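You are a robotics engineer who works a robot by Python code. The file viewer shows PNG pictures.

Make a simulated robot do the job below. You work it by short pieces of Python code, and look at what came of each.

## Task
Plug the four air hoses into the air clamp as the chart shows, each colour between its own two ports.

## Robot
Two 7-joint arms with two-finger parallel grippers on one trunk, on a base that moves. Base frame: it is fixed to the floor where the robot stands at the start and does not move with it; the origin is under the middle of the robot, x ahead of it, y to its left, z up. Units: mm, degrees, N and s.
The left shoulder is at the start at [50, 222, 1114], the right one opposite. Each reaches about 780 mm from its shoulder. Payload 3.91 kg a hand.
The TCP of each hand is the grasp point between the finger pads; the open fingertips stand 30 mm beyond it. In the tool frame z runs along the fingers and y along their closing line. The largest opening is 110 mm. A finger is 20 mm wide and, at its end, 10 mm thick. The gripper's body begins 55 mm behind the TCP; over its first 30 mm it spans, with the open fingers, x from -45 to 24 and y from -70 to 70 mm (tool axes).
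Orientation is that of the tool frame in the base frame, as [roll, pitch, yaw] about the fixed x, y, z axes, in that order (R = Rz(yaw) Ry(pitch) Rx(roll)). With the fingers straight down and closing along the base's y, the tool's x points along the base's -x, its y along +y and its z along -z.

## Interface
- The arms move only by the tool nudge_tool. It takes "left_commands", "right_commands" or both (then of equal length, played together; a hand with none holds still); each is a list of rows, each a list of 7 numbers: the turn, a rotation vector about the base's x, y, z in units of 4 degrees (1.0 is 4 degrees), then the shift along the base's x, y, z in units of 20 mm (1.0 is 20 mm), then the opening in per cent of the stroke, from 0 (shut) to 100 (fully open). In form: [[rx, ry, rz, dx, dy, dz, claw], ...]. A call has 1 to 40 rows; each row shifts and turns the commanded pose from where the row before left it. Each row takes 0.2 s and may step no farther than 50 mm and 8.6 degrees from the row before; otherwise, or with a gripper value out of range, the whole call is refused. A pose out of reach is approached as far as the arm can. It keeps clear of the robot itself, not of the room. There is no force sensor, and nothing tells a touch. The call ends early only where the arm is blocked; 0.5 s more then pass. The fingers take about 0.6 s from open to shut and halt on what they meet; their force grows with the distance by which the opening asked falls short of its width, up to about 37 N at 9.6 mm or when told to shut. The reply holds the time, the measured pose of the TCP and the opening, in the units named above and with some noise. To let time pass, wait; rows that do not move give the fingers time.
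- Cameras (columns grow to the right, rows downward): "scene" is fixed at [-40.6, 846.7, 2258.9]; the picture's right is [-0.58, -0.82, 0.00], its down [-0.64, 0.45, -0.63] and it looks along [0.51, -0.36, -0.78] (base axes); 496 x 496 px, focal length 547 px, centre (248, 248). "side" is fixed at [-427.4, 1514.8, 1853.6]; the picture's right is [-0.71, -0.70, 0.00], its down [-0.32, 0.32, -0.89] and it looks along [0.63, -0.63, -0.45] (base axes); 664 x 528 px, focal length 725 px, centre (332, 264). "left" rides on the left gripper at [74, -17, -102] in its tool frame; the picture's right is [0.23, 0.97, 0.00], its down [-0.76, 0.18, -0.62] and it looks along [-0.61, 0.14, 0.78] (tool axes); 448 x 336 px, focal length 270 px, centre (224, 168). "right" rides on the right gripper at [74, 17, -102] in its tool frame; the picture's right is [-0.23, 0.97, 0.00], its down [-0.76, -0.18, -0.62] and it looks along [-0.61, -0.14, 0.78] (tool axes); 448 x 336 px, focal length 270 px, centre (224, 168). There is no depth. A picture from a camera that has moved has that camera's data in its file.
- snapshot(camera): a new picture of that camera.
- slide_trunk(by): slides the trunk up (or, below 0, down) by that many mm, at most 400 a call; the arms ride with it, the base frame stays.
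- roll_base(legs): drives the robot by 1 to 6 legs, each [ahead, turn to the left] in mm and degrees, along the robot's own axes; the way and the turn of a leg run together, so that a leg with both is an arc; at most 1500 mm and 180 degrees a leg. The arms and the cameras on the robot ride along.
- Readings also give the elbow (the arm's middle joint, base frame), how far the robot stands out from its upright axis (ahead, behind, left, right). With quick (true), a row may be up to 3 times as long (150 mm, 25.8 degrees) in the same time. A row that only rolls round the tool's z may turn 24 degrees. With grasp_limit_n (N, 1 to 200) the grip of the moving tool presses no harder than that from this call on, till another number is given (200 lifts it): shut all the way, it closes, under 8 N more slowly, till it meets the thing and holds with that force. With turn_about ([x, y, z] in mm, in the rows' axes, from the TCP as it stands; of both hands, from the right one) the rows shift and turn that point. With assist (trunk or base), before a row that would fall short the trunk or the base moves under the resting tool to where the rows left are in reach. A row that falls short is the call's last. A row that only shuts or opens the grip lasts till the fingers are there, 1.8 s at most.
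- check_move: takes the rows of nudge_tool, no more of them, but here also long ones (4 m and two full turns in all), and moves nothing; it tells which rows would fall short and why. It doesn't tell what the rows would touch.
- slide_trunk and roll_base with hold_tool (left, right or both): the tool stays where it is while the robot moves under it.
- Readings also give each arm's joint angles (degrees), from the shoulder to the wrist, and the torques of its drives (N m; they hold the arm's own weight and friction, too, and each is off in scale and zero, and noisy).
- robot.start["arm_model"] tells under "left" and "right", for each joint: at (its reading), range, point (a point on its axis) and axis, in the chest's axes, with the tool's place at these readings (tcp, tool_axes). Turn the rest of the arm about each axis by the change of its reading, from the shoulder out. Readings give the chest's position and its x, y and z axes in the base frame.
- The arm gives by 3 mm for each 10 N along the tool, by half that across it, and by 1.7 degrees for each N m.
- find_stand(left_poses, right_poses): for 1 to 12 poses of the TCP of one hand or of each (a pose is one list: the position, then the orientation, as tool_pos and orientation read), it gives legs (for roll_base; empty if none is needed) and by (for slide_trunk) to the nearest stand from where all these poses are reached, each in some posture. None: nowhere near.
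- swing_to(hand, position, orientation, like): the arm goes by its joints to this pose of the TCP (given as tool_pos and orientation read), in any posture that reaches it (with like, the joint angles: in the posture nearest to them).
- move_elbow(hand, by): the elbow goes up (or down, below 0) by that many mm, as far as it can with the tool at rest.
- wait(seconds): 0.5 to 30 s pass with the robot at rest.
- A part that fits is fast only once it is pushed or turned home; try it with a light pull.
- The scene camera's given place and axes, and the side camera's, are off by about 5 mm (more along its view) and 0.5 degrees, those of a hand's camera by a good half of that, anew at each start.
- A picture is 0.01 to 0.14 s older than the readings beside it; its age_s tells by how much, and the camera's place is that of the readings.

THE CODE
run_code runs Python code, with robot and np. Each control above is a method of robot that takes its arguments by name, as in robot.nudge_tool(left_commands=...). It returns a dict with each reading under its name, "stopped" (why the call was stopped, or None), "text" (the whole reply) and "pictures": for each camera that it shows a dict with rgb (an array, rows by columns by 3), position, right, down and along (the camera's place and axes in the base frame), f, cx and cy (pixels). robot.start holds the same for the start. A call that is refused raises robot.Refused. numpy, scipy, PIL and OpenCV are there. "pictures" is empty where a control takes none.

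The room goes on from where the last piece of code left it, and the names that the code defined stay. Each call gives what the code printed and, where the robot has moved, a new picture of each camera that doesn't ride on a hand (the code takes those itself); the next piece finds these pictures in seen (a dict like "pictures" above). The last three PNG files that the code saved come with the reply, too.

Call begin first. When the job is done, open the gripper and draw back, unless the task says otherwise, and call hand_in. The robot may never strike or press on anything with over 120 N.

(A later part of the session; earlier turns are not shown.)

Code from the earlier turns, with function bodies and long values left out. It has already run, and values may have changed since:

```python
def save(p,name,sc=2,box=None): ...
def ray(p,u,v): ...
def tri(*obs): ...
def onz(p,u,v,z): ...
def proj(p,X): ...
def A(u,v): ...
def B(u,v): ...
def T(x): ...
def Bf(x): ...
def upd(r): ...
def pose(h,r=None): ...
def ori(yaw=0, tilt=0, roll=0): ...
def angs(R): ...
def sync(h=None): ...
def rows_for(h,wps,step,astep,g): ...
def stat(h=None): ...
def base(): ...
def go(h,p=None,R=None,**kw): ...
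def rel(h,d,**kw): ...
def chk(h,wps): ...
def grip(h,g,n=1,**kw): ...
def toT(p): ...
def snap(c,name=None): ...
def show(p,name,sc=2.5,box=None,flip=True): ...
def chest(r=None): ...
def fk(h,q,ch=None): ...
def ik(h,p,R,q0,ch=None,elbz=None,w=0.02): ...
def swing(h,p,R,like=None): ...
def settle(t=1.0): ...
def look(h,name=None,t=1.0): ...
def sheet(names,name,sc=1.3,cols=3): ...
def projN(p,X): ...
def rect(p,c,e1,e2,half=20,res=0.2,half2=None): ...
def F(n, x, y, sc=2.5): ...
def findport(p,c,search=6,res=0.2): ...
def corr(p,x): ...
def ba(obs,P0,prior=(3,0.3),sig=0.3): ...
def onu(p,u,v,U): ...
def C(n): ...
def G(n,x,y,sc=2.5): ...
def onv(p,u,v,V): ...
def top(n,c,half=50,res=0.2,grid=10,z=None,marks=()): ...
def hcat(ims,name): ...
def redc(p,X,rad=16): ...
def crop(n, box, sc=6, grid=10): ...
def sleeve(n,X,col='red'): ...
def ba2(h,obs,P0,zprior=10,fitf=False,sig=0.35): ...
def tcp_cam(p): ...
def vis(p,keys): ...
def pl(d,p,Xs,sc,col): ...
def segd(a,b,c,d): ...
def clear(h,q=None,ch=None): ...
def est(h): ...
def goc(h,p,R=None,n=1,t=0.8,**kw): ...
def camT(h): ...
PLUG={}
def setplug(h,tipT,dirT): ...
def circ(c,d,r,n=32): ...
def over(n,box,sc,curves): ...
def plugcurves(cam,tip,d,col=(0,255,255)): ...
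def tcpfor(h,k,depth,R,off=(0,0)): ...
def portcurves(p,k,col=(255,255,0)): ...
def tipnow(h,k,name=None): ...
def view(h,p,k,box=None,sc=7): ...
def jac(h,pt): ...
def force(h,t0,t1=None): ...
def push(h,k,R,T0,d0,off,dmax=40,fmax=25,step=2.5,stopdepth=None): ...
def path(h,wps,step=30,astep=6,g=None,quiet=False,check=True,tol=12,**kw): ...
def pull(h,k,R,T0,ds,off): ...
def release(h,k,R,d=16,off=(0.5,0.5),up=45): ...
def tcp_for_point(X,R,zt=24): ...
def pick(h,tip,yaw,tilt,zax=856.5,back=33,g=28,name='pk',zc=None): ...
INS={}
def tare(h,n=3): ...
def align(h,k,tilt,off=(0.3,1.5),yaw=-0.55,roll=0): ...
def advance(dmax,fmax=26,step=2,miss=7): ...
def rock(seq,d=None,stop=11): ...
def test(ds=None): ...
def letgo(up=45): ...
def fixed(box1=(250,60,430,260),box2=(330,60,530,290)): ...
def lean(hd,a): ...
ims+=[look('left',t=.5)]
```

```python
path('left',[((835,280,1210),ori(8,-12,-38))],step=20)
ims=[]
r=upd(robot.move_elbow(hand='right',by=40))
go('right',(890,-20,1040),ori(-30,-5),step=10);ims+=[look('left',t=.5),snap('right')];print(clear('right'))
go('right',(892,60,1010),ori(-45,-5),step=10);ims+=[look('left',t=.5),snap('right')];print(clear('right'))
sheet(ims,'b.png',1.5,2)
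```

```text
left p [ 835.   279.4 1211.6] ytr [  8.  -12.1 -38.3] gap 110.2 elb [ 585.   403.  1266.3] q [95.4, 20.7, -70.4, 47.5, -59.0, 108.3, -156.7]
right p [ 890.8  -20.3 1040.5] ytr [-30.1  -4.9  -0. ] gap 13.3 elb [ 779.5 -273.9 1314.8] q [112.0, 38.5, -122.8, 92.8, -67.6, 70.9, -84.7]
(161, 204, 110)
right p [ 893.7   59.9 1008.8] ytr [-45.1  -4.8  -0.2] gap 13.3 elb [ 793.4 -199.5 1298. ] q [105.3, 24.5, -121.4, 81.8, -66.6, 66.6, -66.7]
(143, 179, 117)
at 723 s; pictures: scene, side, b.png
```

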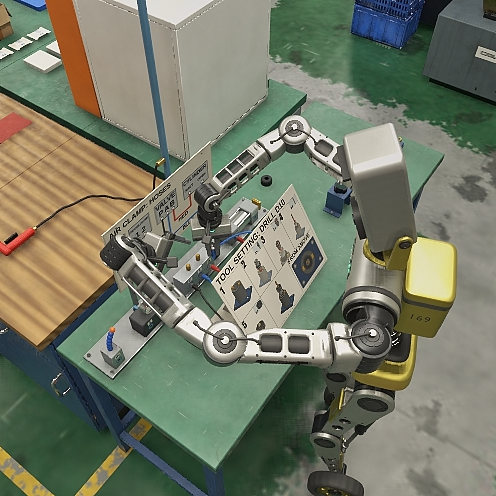

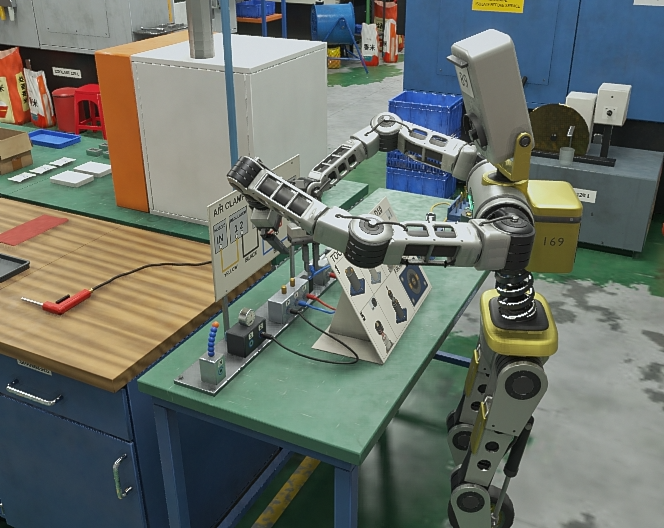

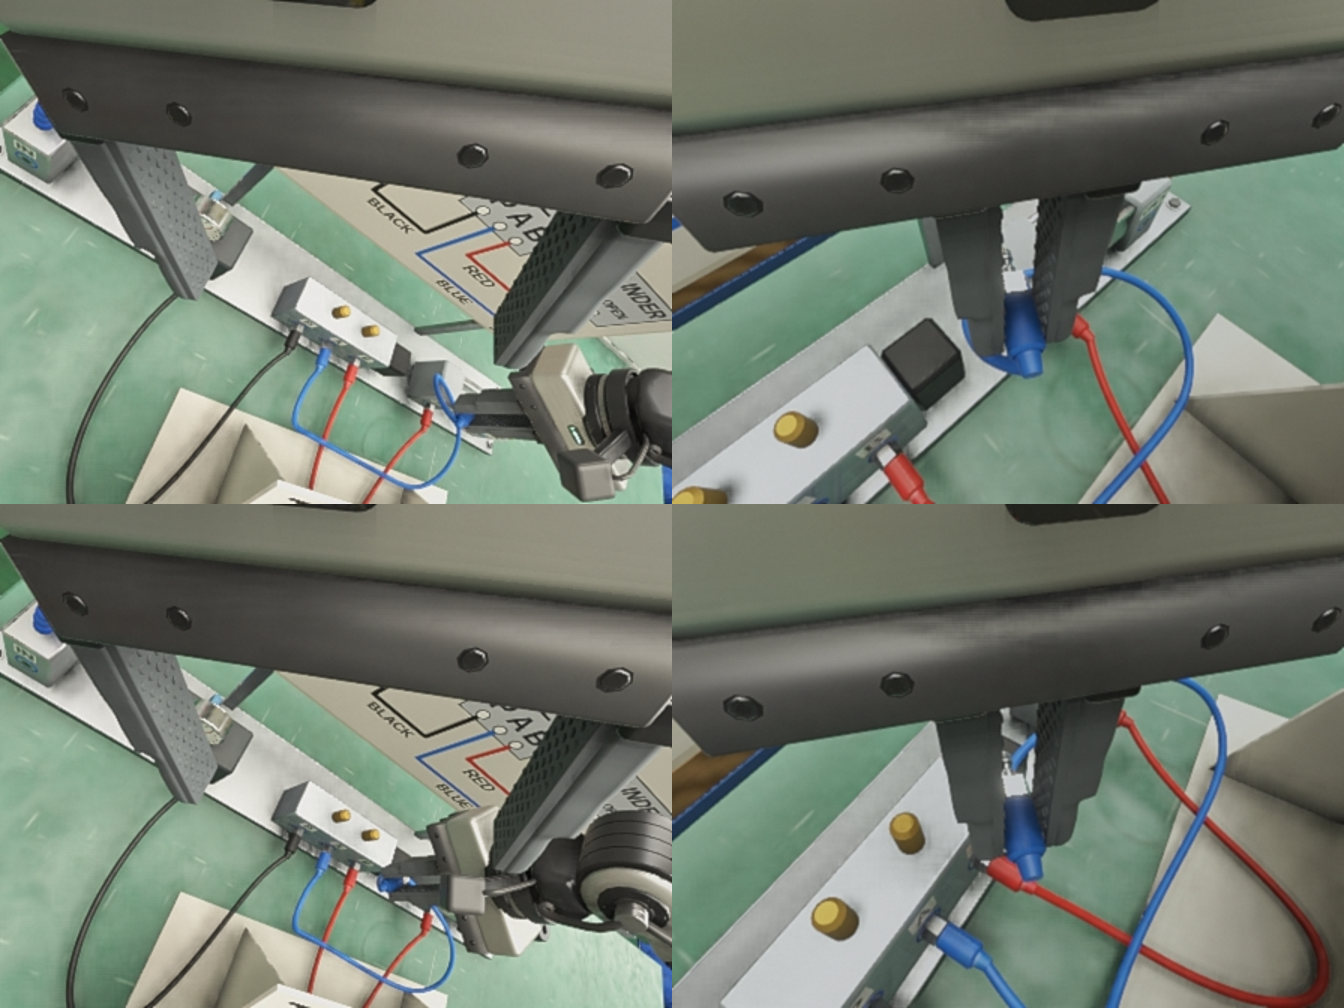

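```python
ims=[]
go('right',(890,70,975),ori(-45,-5),step=10,quiet=True)
go('right',(888,90,970),ori(15,-6),step=10,astep=4);ims+=[look('left',t=.5),snap('right')];print(clear('right'))
r=upd(robot.move_elbow(hand='right',by=40))
go('right',(885,135,965),ori(20,-6),step=8,astep=4);ims+=[look('left',t=.5),snap('right')];print(clear('right'))
sheet(ims,'b.png',1.5,2)
```

```text
right p [889.6  87.7 969.3] ytr [14.9 -5.7 -0.2] gap 13.3 elb [ 798.5 -155.4 1256.4] q [96.4, 16.8, -116.4, 71.2, -70.6, 72.5, -125.8]
(115, 140, 123)
right p [886.8 133.1 965.6] ytr [19.9 -5.9  0. ] gap 13.3 elb [ 782.6  -99.2 1262. ] q [97.2, 5.4, -123.4, 60.2, -61.2, 70.3, -133.6]
(113, 148, 122)
at 731 s; pictures: scene, side, b.png
```

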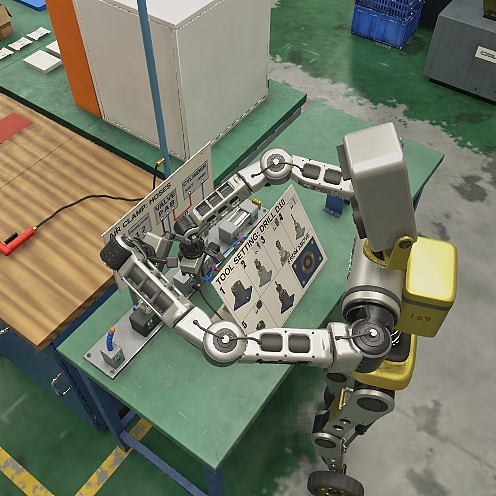

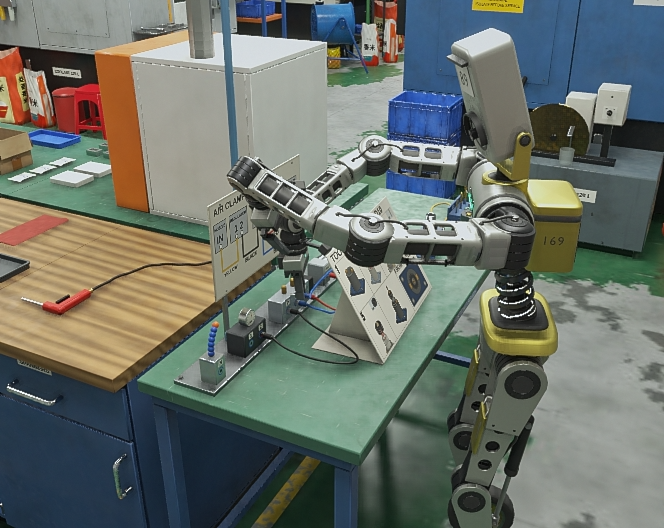

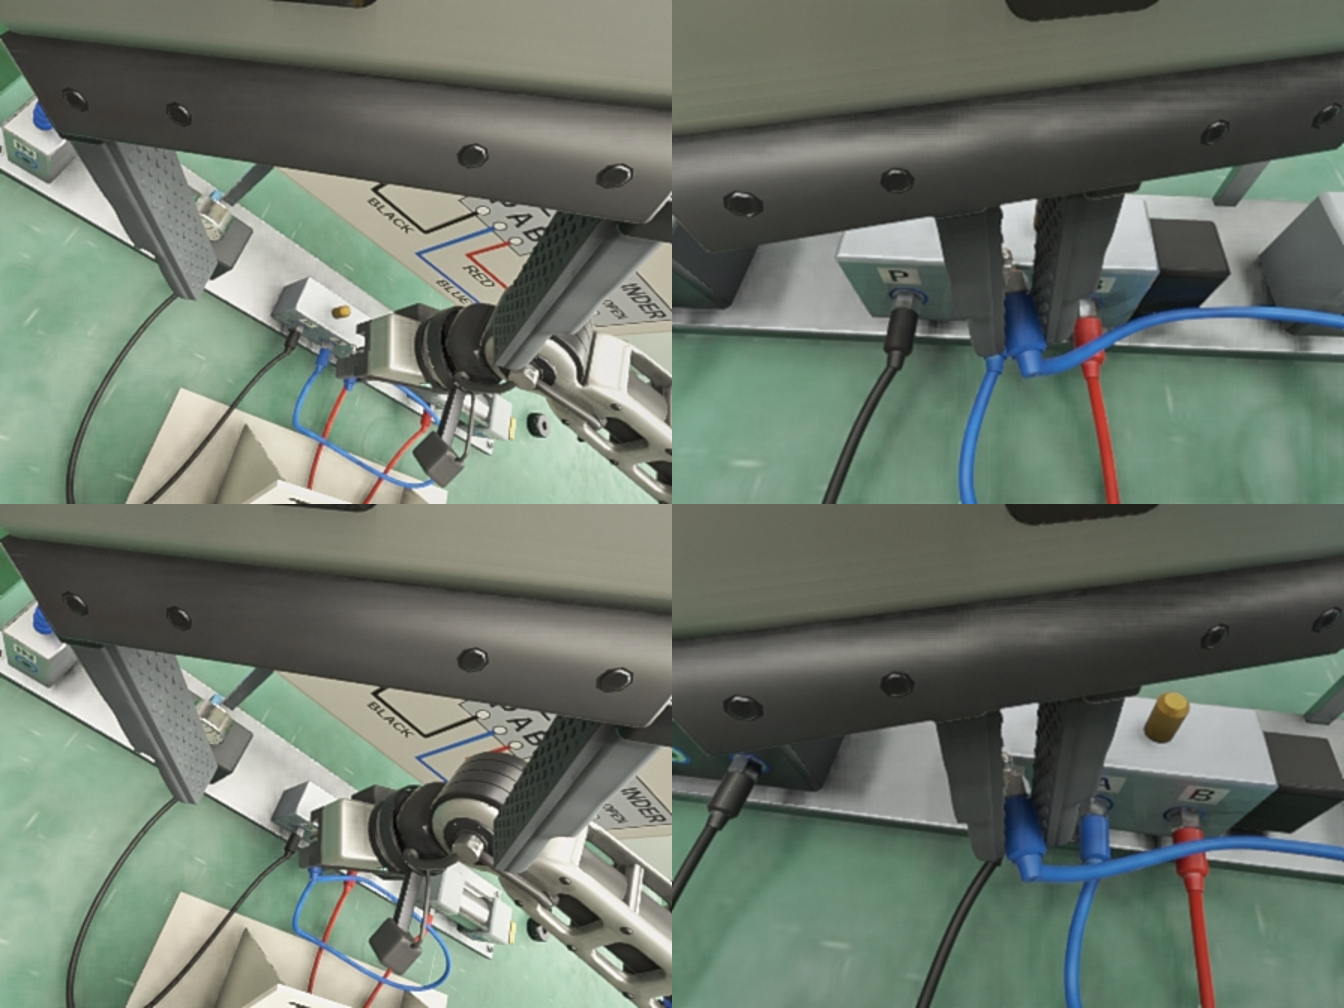

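```python
ims=[]
go('right',(880,20,955),ori(15,-6),step=8,quiet=True);print(clear('right'))
path('left',[((850,130,1250),ori(0,-14,-50))],step=20,quiet=True) if False else None
ims+=[look('left',t=.5),snap('right')]
go('right',(878,-90,950),ori(15,-6),step=8,quiet=True);print(clear('right'))
path('left',[((850,130,1250),ori(0,-14,-50))],step=20,quiet=True)
ims+=[look('left',t=.5),snap('right')]
sheet(ims,'b.png',1.5,2)
```

```text
(108, 164, 111)
(94, 184, 106)
at 741 s; pictures: scene, side, b.png
```

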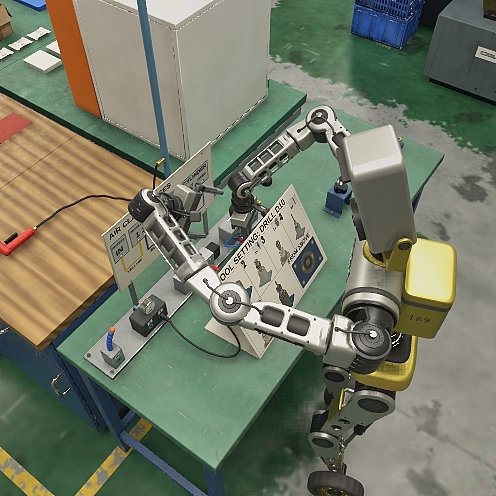

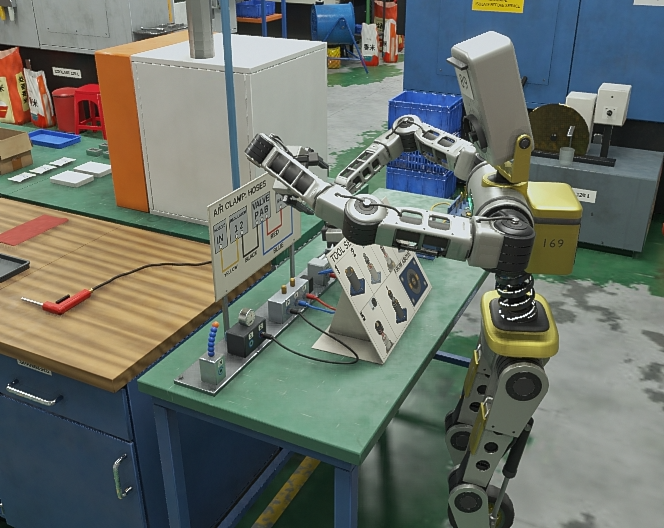

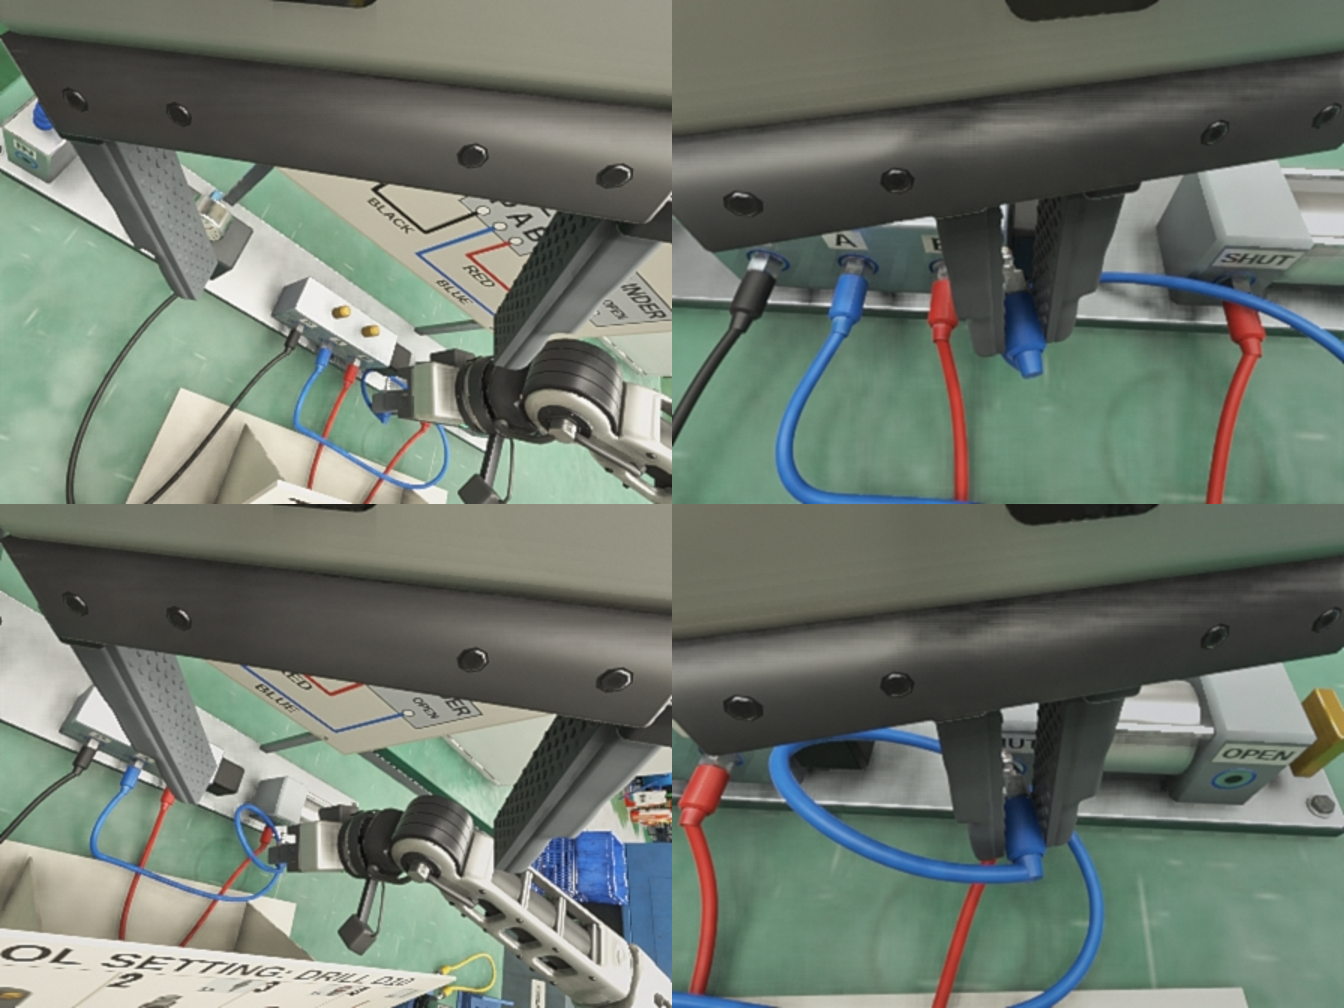

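```python
ims=[]
go('right',(874,-160,945),ori(5,-6),step=8,quiet=True);print(clear('right'))
ims+=[look('left',t=.5),snap('right')]
r=upd(robot.move_elbow(hand='right',by=40))
go('right',(874,-200,925),ori(0,-5.5),step=8,quiet=True);print(clear('right'))
ims+=[look('left',t=.5),snap('right')]
sheet(ims,'b.png',1.5,2)
```

```text
(79, 215, 100)
(81, 228, 101)
at 747 s; pictures: scene, side, b.png
```

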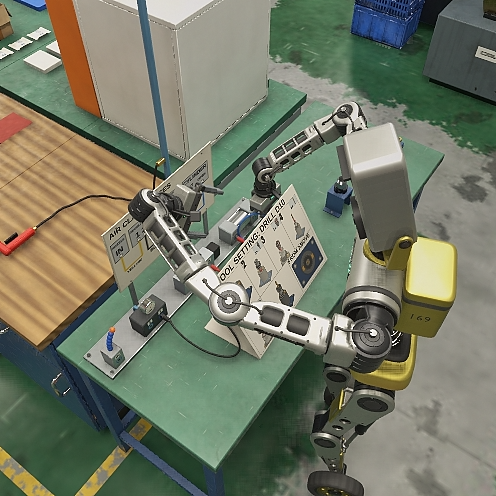

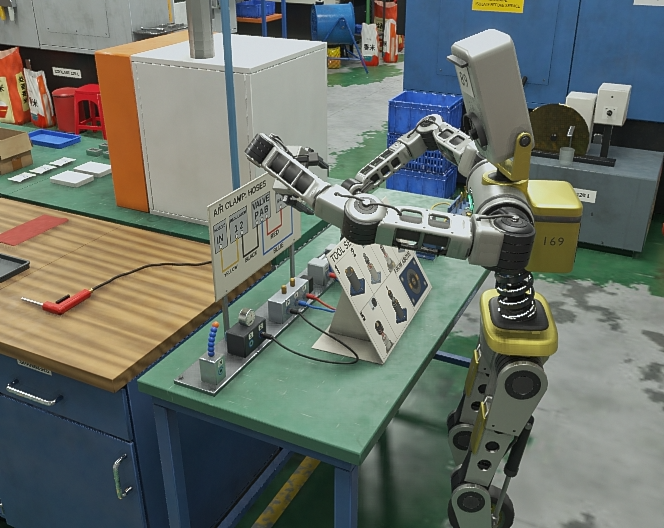

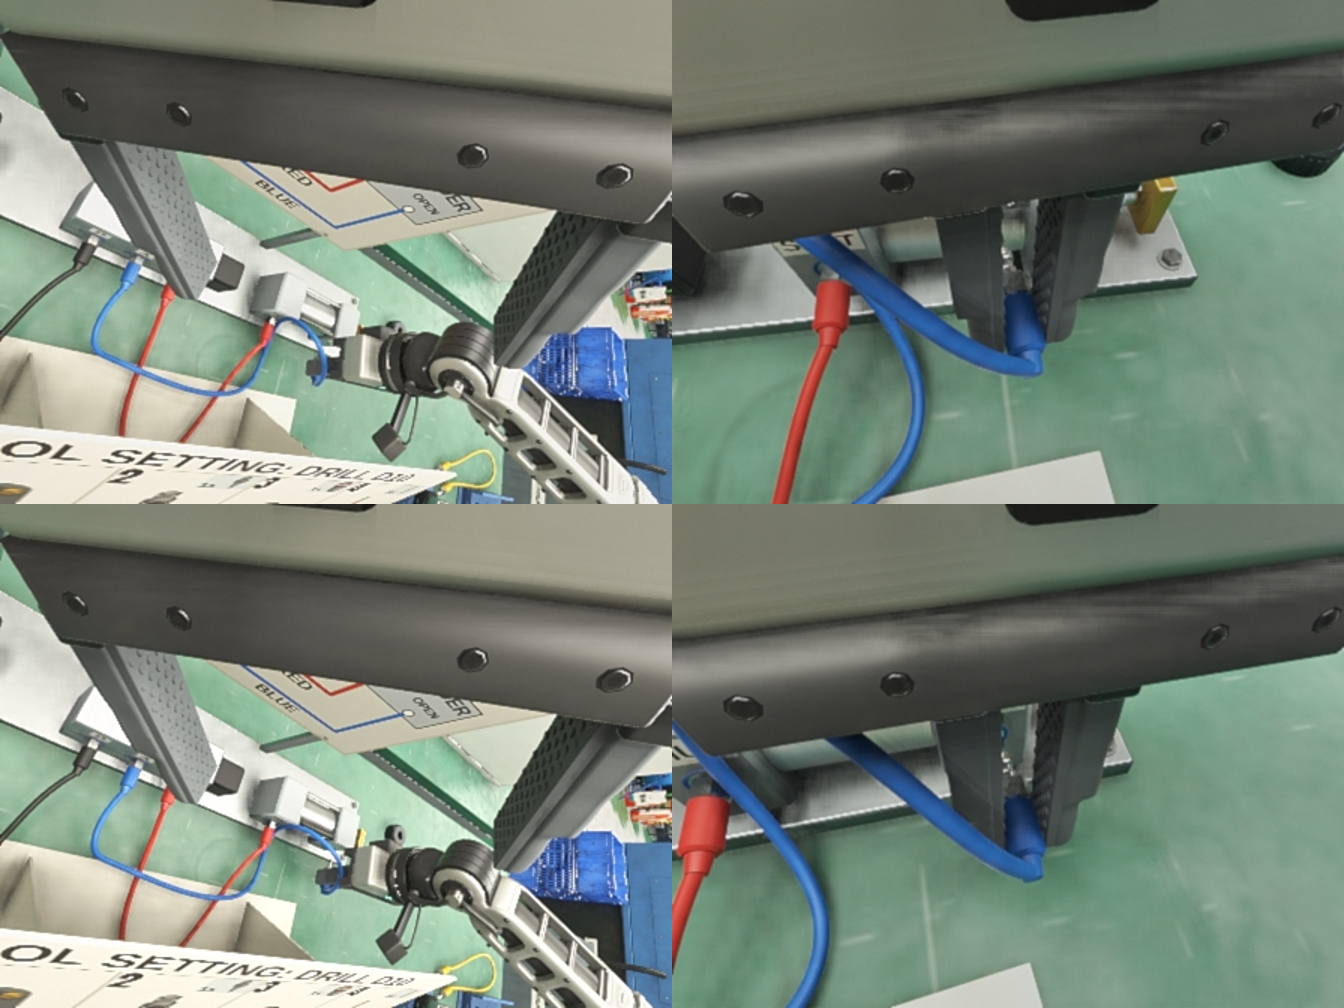

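```python
import inspect
print(PLUG, INS if 'INS' in globals() else None)
stat()
```

```text
{'left': (array([-30.8,   0. ,  36.1]), array([-1. ,  0. ,  0.3])), 'right': (array([-30.5,   0. ,  21.9]), array([-1. ,  0. , -0.1]))} {'h': 'right', 'k': 'A', 'tilt': -5.2, 'yaw': -0.55, 'roll': 0, 'off': array([-1.4,  2.5]), 'd': 26.0, 'T0': array([14.3,  0.1,  3.6, -2.3, -0.1,  0. ,  0.1]), 'f': array([23.4,  1.3, -1.6]), 't': array([12.6,  0.1,  1.5]), 'seat': np.float64(12.551900246073046)}
left p [ 849.2  131.9 1248.9] ytr [ -0.3 -13.7 -49.8] gap 110.2 elb [ 627.3  323.6 1273.4] q [96.0, 3.2, -66.4, 40.3, -51.4, 104.3, -154.4]
right p [ 873.8 -200.9  925.2] ytr [-0.  -5.3  0.2] gap 13.3 elb [ 725.1 -393.1 1255.5] q [103.8, 64.8, -131.7, 100.0, -84.2, 63.5, -129.0]
at 747 s; pictures: none, as the robot has not moved
```

```python
print(clear('right'))
align('right','OPEN',-5.2,off=(-0.7,0.8))
```

```text
(82, 228, 101)
right p [ 881.7 -198.8  916.1] ytr [-0.6 -5.2  0.2] gap 13.3 elb [ 729.6 -387.2 1243.6] q [97.1, 64.6, -125.2, 97.4, -85.9, 64.1, -129.2]
right p [ 884.9 -199.1  915.8] ytr [-0.6 -4.9 -0.1] gap 13.3 elb [ 731.9 -386.2 1244.7] q [96.8, 63.9, -125.0, 96.6, -86.0, 64.2, -129.2]
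(82, 218, 111)
tip-port [-2.1 -1.6  1.1] cmd [-2.  -0.7  0.8] ytr [-0.6 -5.  -0.2] gap 13.3
at 755 s; pictures: scene, side, b.png
```

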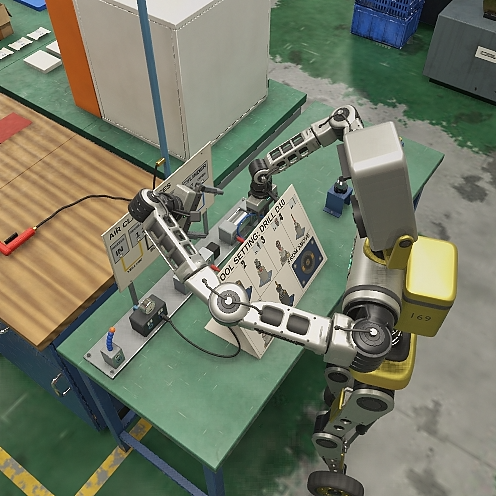

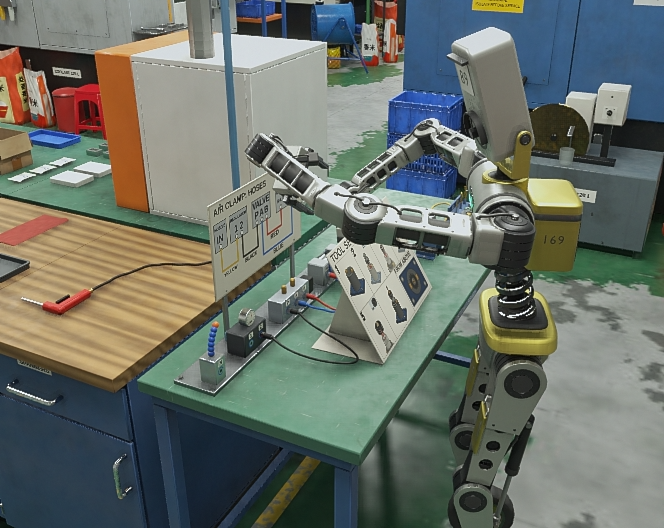

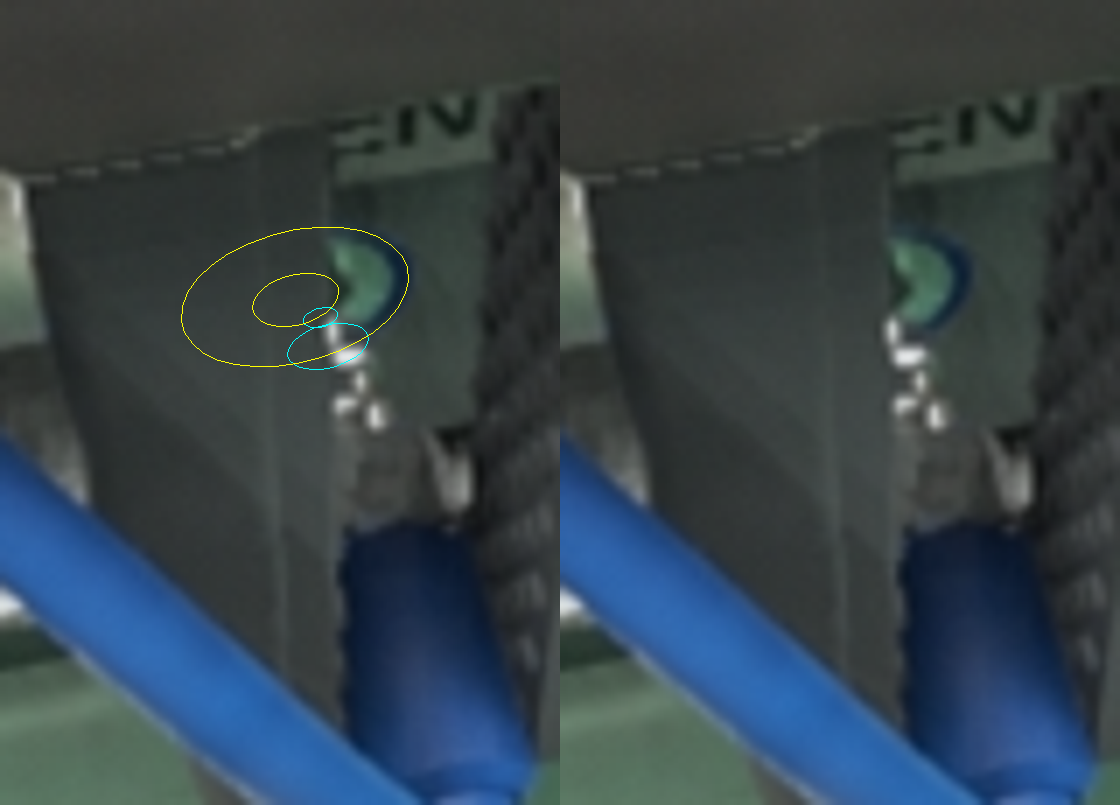

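```python
INS['off']=np.array([0.4,0.6])
advance(10)
```

```text
cmd 0.0 [0.4 0.6] tip [-1.6  0.2  0.8] F [-0.  -0.1  0.1] ytr [-0.6 -5.  -0.1]
cmd 2.0 [0.4 0.6] tip [1.4 0.1 1.2] F [ 0.1 -0.   0.2] ytr [-0.5 -5.  -0.1]
cmd 4.0 [0.4 0.6] tip [ 3.1 -0.  -0.2] F [ 0.8 -0.5 -0.6] ytr [-0.5 -5.  -0.1]
cmd 6.0 [0.6 0.7] tip [5.5 0.1 0.6] F [ 3.3 -0.7 -2.3] ytr [-0.6 -5.1 -0.1]
cmd 8.0 [0.8 1.2] tip [ 5.8 -1.  -0.6] F [ 4.3 -2.4 -0.3] ytr [-0.4 -5.1  0. ]
cmd 10.0 [1.5 1.3] tip [8.6 0.7 0.9] F [ 3.9  0.4 -0.7] ytr [-0.5 -5.  -0.2]
at 762 s; pictures: scene, side, a.png
```

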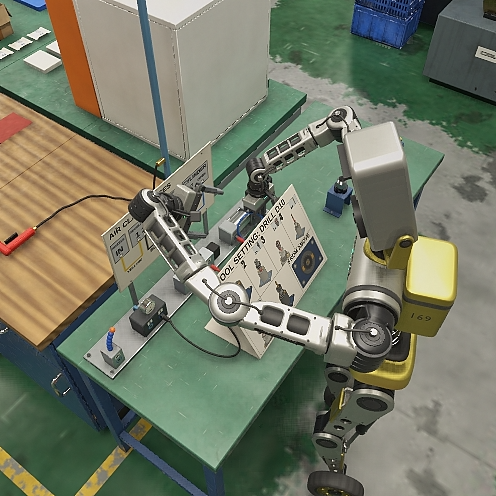

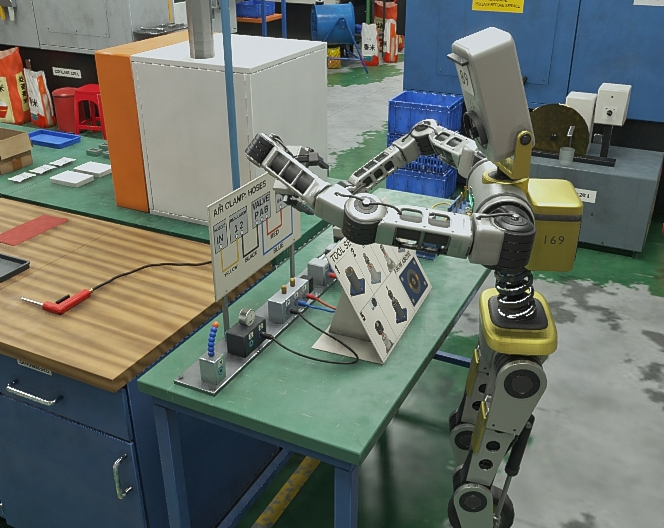

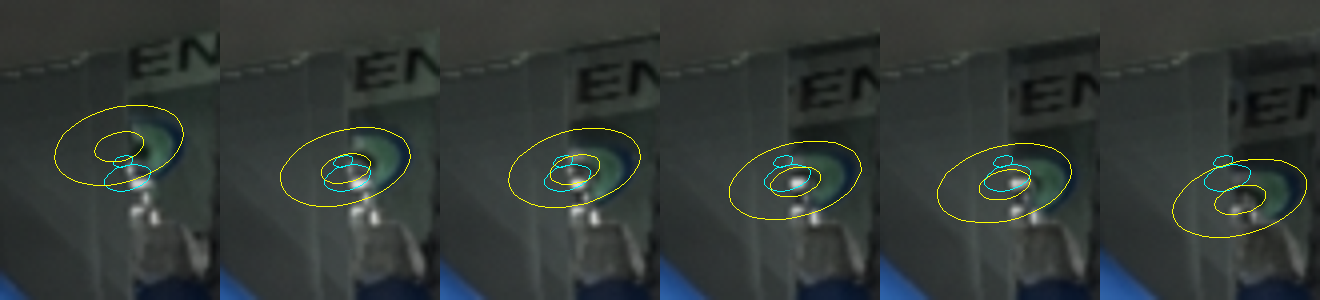

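```python
advance(34,fmax=22)
```

```text
cmd 12.0 [1.4 1.4] tip [ 8.  -0.4 -0. ] F [ 5.8  1.5 -1.6] ytr [-0.6 -5.3 -0.4]
cmd 14.0 [0.9 1.8] tip [9.  0.  0.1] F [ 8.1  1.  -1.9] ytr [-0.5 -5.4 -0.3]
cmd 16.0 [0.6 2.2] tip [9.7 1.  0.4] F [10.2  0.7 -2.1] ytr [-0.5 -5.  -0.2]
cmd 18.0 [0.4 2.7] tip [10.4  0.1  0.4] F [13.8  0.4 -3.1] ytr [-0.4 -5.5 -0.3]
cmd 20.0 [0.3 3.4] tip [10.9 -0.8  0.1] F [16.6 -1.9 -1.4] ytr [-0.2 -5.3 -0.1]
cmd 22.0 [0.9 3.7] tip [13.3  0.   0.4] F [12.7 -0.7 -0.7] ytr [-0.3 -5.  -0.1]
cmd 24.0 [1.1 3.8] tip [15.2 -0.4  0.6] F [14.7 -1.4  0.7] ytr [-0.2 -5.3 -0.2]
cmd 26.0 [1.5 3.7] tip [15.  -0.2 -0.3] F [18.9 -0.9 -0.8] ytr [-0.2 -5.6 -0.3]
cmd 28.0 [1.8 3.9] tip [14.7 -0.4  0.2] F [22.6  0.2 -1.9] ytr [-0.2 -6.  -0.3]
at 771 s; pictures: scene, side, a.png
```

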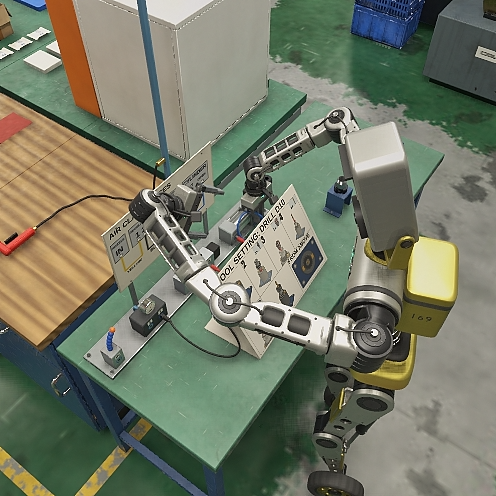

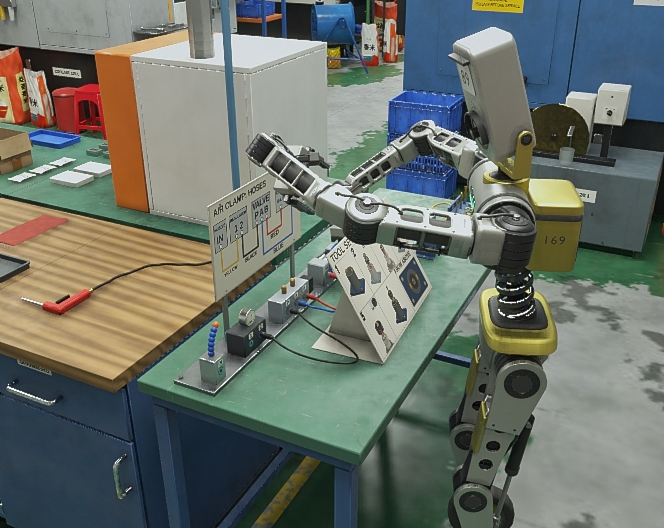

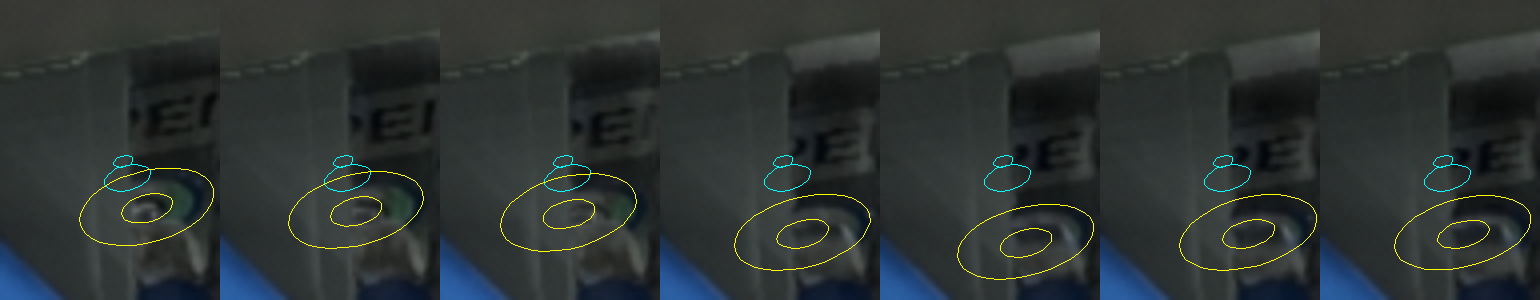

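```python
test()
```

```text
cmd 18.7 tip [15.4 -0.2  0.2] F [ 6.7 -0.6 -0.8] ytr [-0.3 -5.6 -0.1]
cmd 13.7 tip [14.8 -0.8 -0.2] F [-2.2  0.2  1.3] ytr [-0.3 -5.  -0. ]
cmd 10.7 tip [15.4 -0.3 -0.1] F [-8.6 -0.2  3.2] ytr [-0.3 -4.4  0.1]
at 774 s; pictures: scene, side, a.png
```

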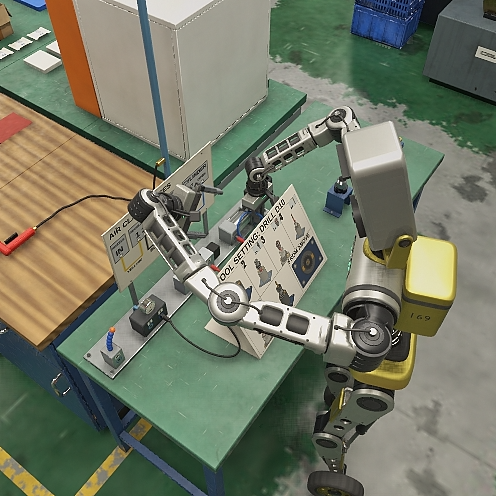

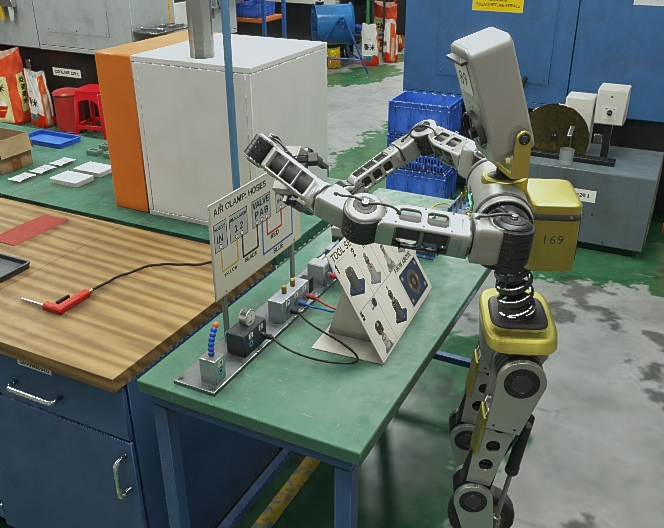

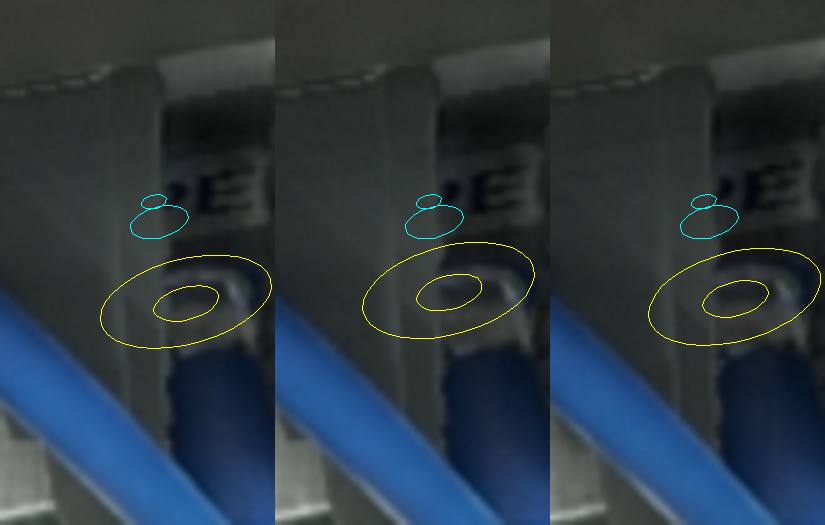

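```python
letgo(60)
pr=look('right','r_open'); pl=snap('left','l_open')
show(pr,'a.png',2.5); show(pl,'b.png',2.5); print(clear('right'))
```

```text
gap 31.2
right p [ 900.4 -197.8  975.7] ytr [-0.4 -4.6 -0.1] gap 31.2 elb [ 726.  -392.8 1259.8] q [102.3, 65.8, -120.0, 97.0, -83.5, 73.9, -130.9]
(114, 230, 119)
at 779 s; pictures: scene, side, a.png, b.png
```

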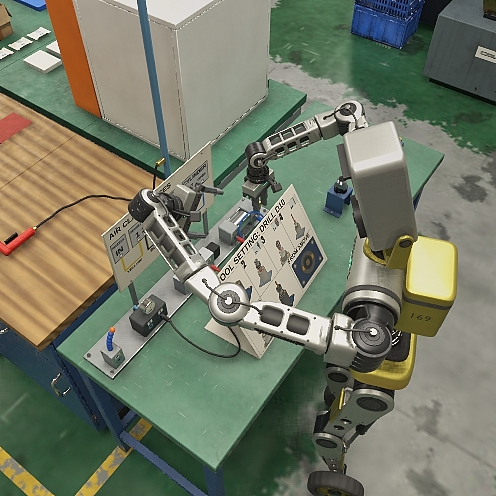

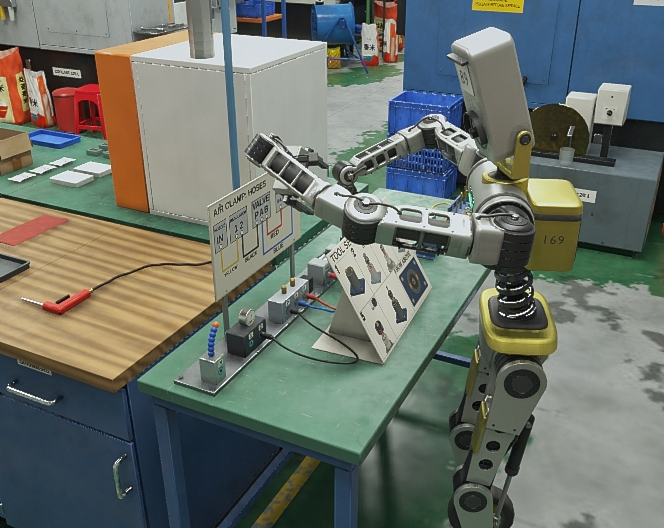

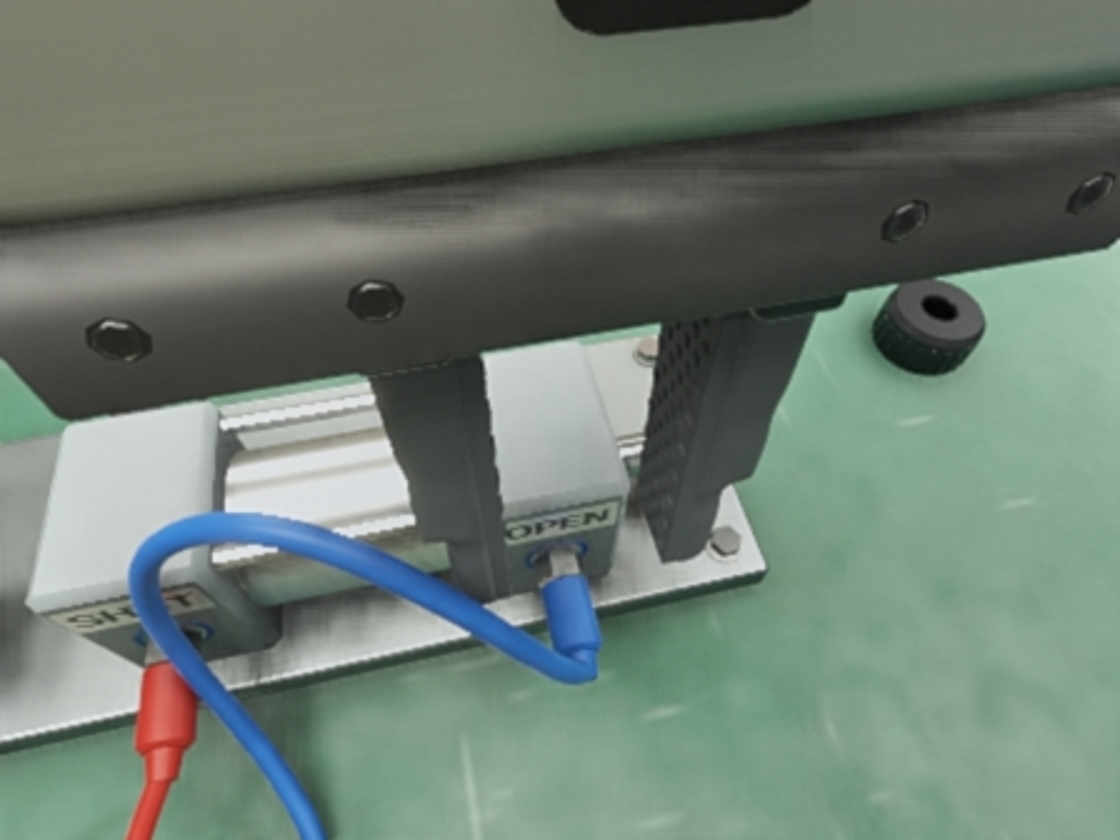

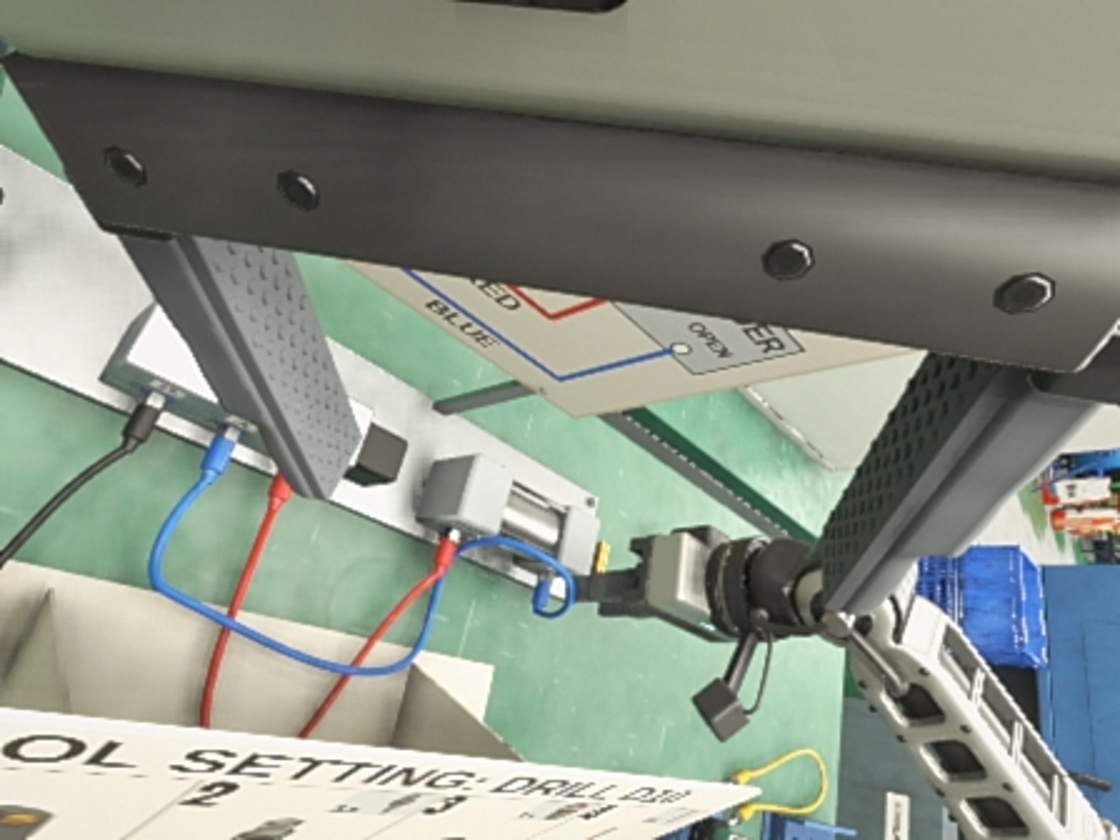

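```python
def match(nA,pts,nB,col,zr=(852,1020)):
    pb=C(nB); rgb=pb['rgb'].astype(np.float32)
    m={'blue':rgb[...,2]-rgb[...,0],'yellow':(rgb[...,0]+rgb[...,1])/2-rgb[...,2]-np.abs(rgb[...,0]-rgb[...,1])}[col]
    from scipy.ndimage import map_coordinates
    from scipy.signal import find_peaks
    for x,y in pts:
        zs=np.arange(*zr,1.); X=np.array([onz(*G(nA,x,y),z) for z in zs]); uv=projN(pb,X)
        s=map_coordinates(m,[uv[:,1]-.5,uv[:,0]-.5],order=1)
        pk,_=find_peaks(s,height=50,distance=5)
        print((x,y),[(X[i].round().tolist(),int(s[i])) for i in pk])
match('r_open',[(585,672),(520,645),(440,600),(340,548),(230,525),(160,545),(143,590),(200,680),(260,750),(315,832)],'l_open','blue')
print([onz(*G('l_open',x,y),870).round() for x,y in [(160,580),(250,632),(360,668),(410,655),(435,600)]])
```

```text
(585, 672) []
(520, 645) [([886.0, -181.0, 912.0], 98), ([879.0, -181.0, 934.0], 52)]
(440, 600) [([894.0, -165.0, 931.0], 102), ([883.0, -167.0, 959.0], 72)]
(340, 548) [([925.0, -138.0, 907.0], 115), ([891.0, -153.0, 974.0], 110)]
(230, 525) [([915.0, -124.0, 947.0], 123), ([892.0, -139.0, 986.0], 114)]
(160, 545) [([914.0, -109.0, 946.0], 124), ([887.0, -133.0, 994.0], 116)]
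(143, 590) [([913.0, -98.0, 930.0], 96), ([888.0, -123.0, 978.0], 66), ([879.0, -132.0, 996.0], 94)]
(200, 680) [([875.0, -129.0, 969.0], 102), ([870.0, -135.0, 983.0], 55)]
(260, 750) []
(315, 832) [([863.0, -116.0, 859.0], 91)]
[array([824.,  89., 870.]), array([809.,  25., 870.]), array([805., -62., 870.]), array([ 823., -100.,  870.]), array([ 868., -108.,  870.])]
at 779 s; pictures: none, as the robot has not moved
```

```python
path('right',[((900,-290,1000),ori(0,-5)),((880,-420,1080),ori(-25,0)),((800,-600,1080),ori(-70,0))],step=20)
path('left',[((835,280,1210),ori(8,-12,-38)),((760,420,1150),ori(10,10))],step=20)
pr=look('right','y0'); show(pr,'a.png',2.5)
top('y0',(800,-700,856.5),half=200,res=0.4,grid=50).save('b.png')
```

```text
right p [ 799.9 -602.1 1079.6] ytr [-69.7  -0.4   0. ] gap 31.2 elb [ 541.6 -485.7 1205.6] q [116.8, 108.3, -97.1, 68.4, -104.5, 104.2, -130.9]
left p [ 758.1  421.6 1147.5] ytr [10.   9.9  0.2] gap 110.2 elb [ 459.6  500.  1269.2] q [95.5, 51.4, -80.3, 92.8, -91.2, 95.4, -149.2]
at 789 s; pictures: scene, side, a.png, b.png
```

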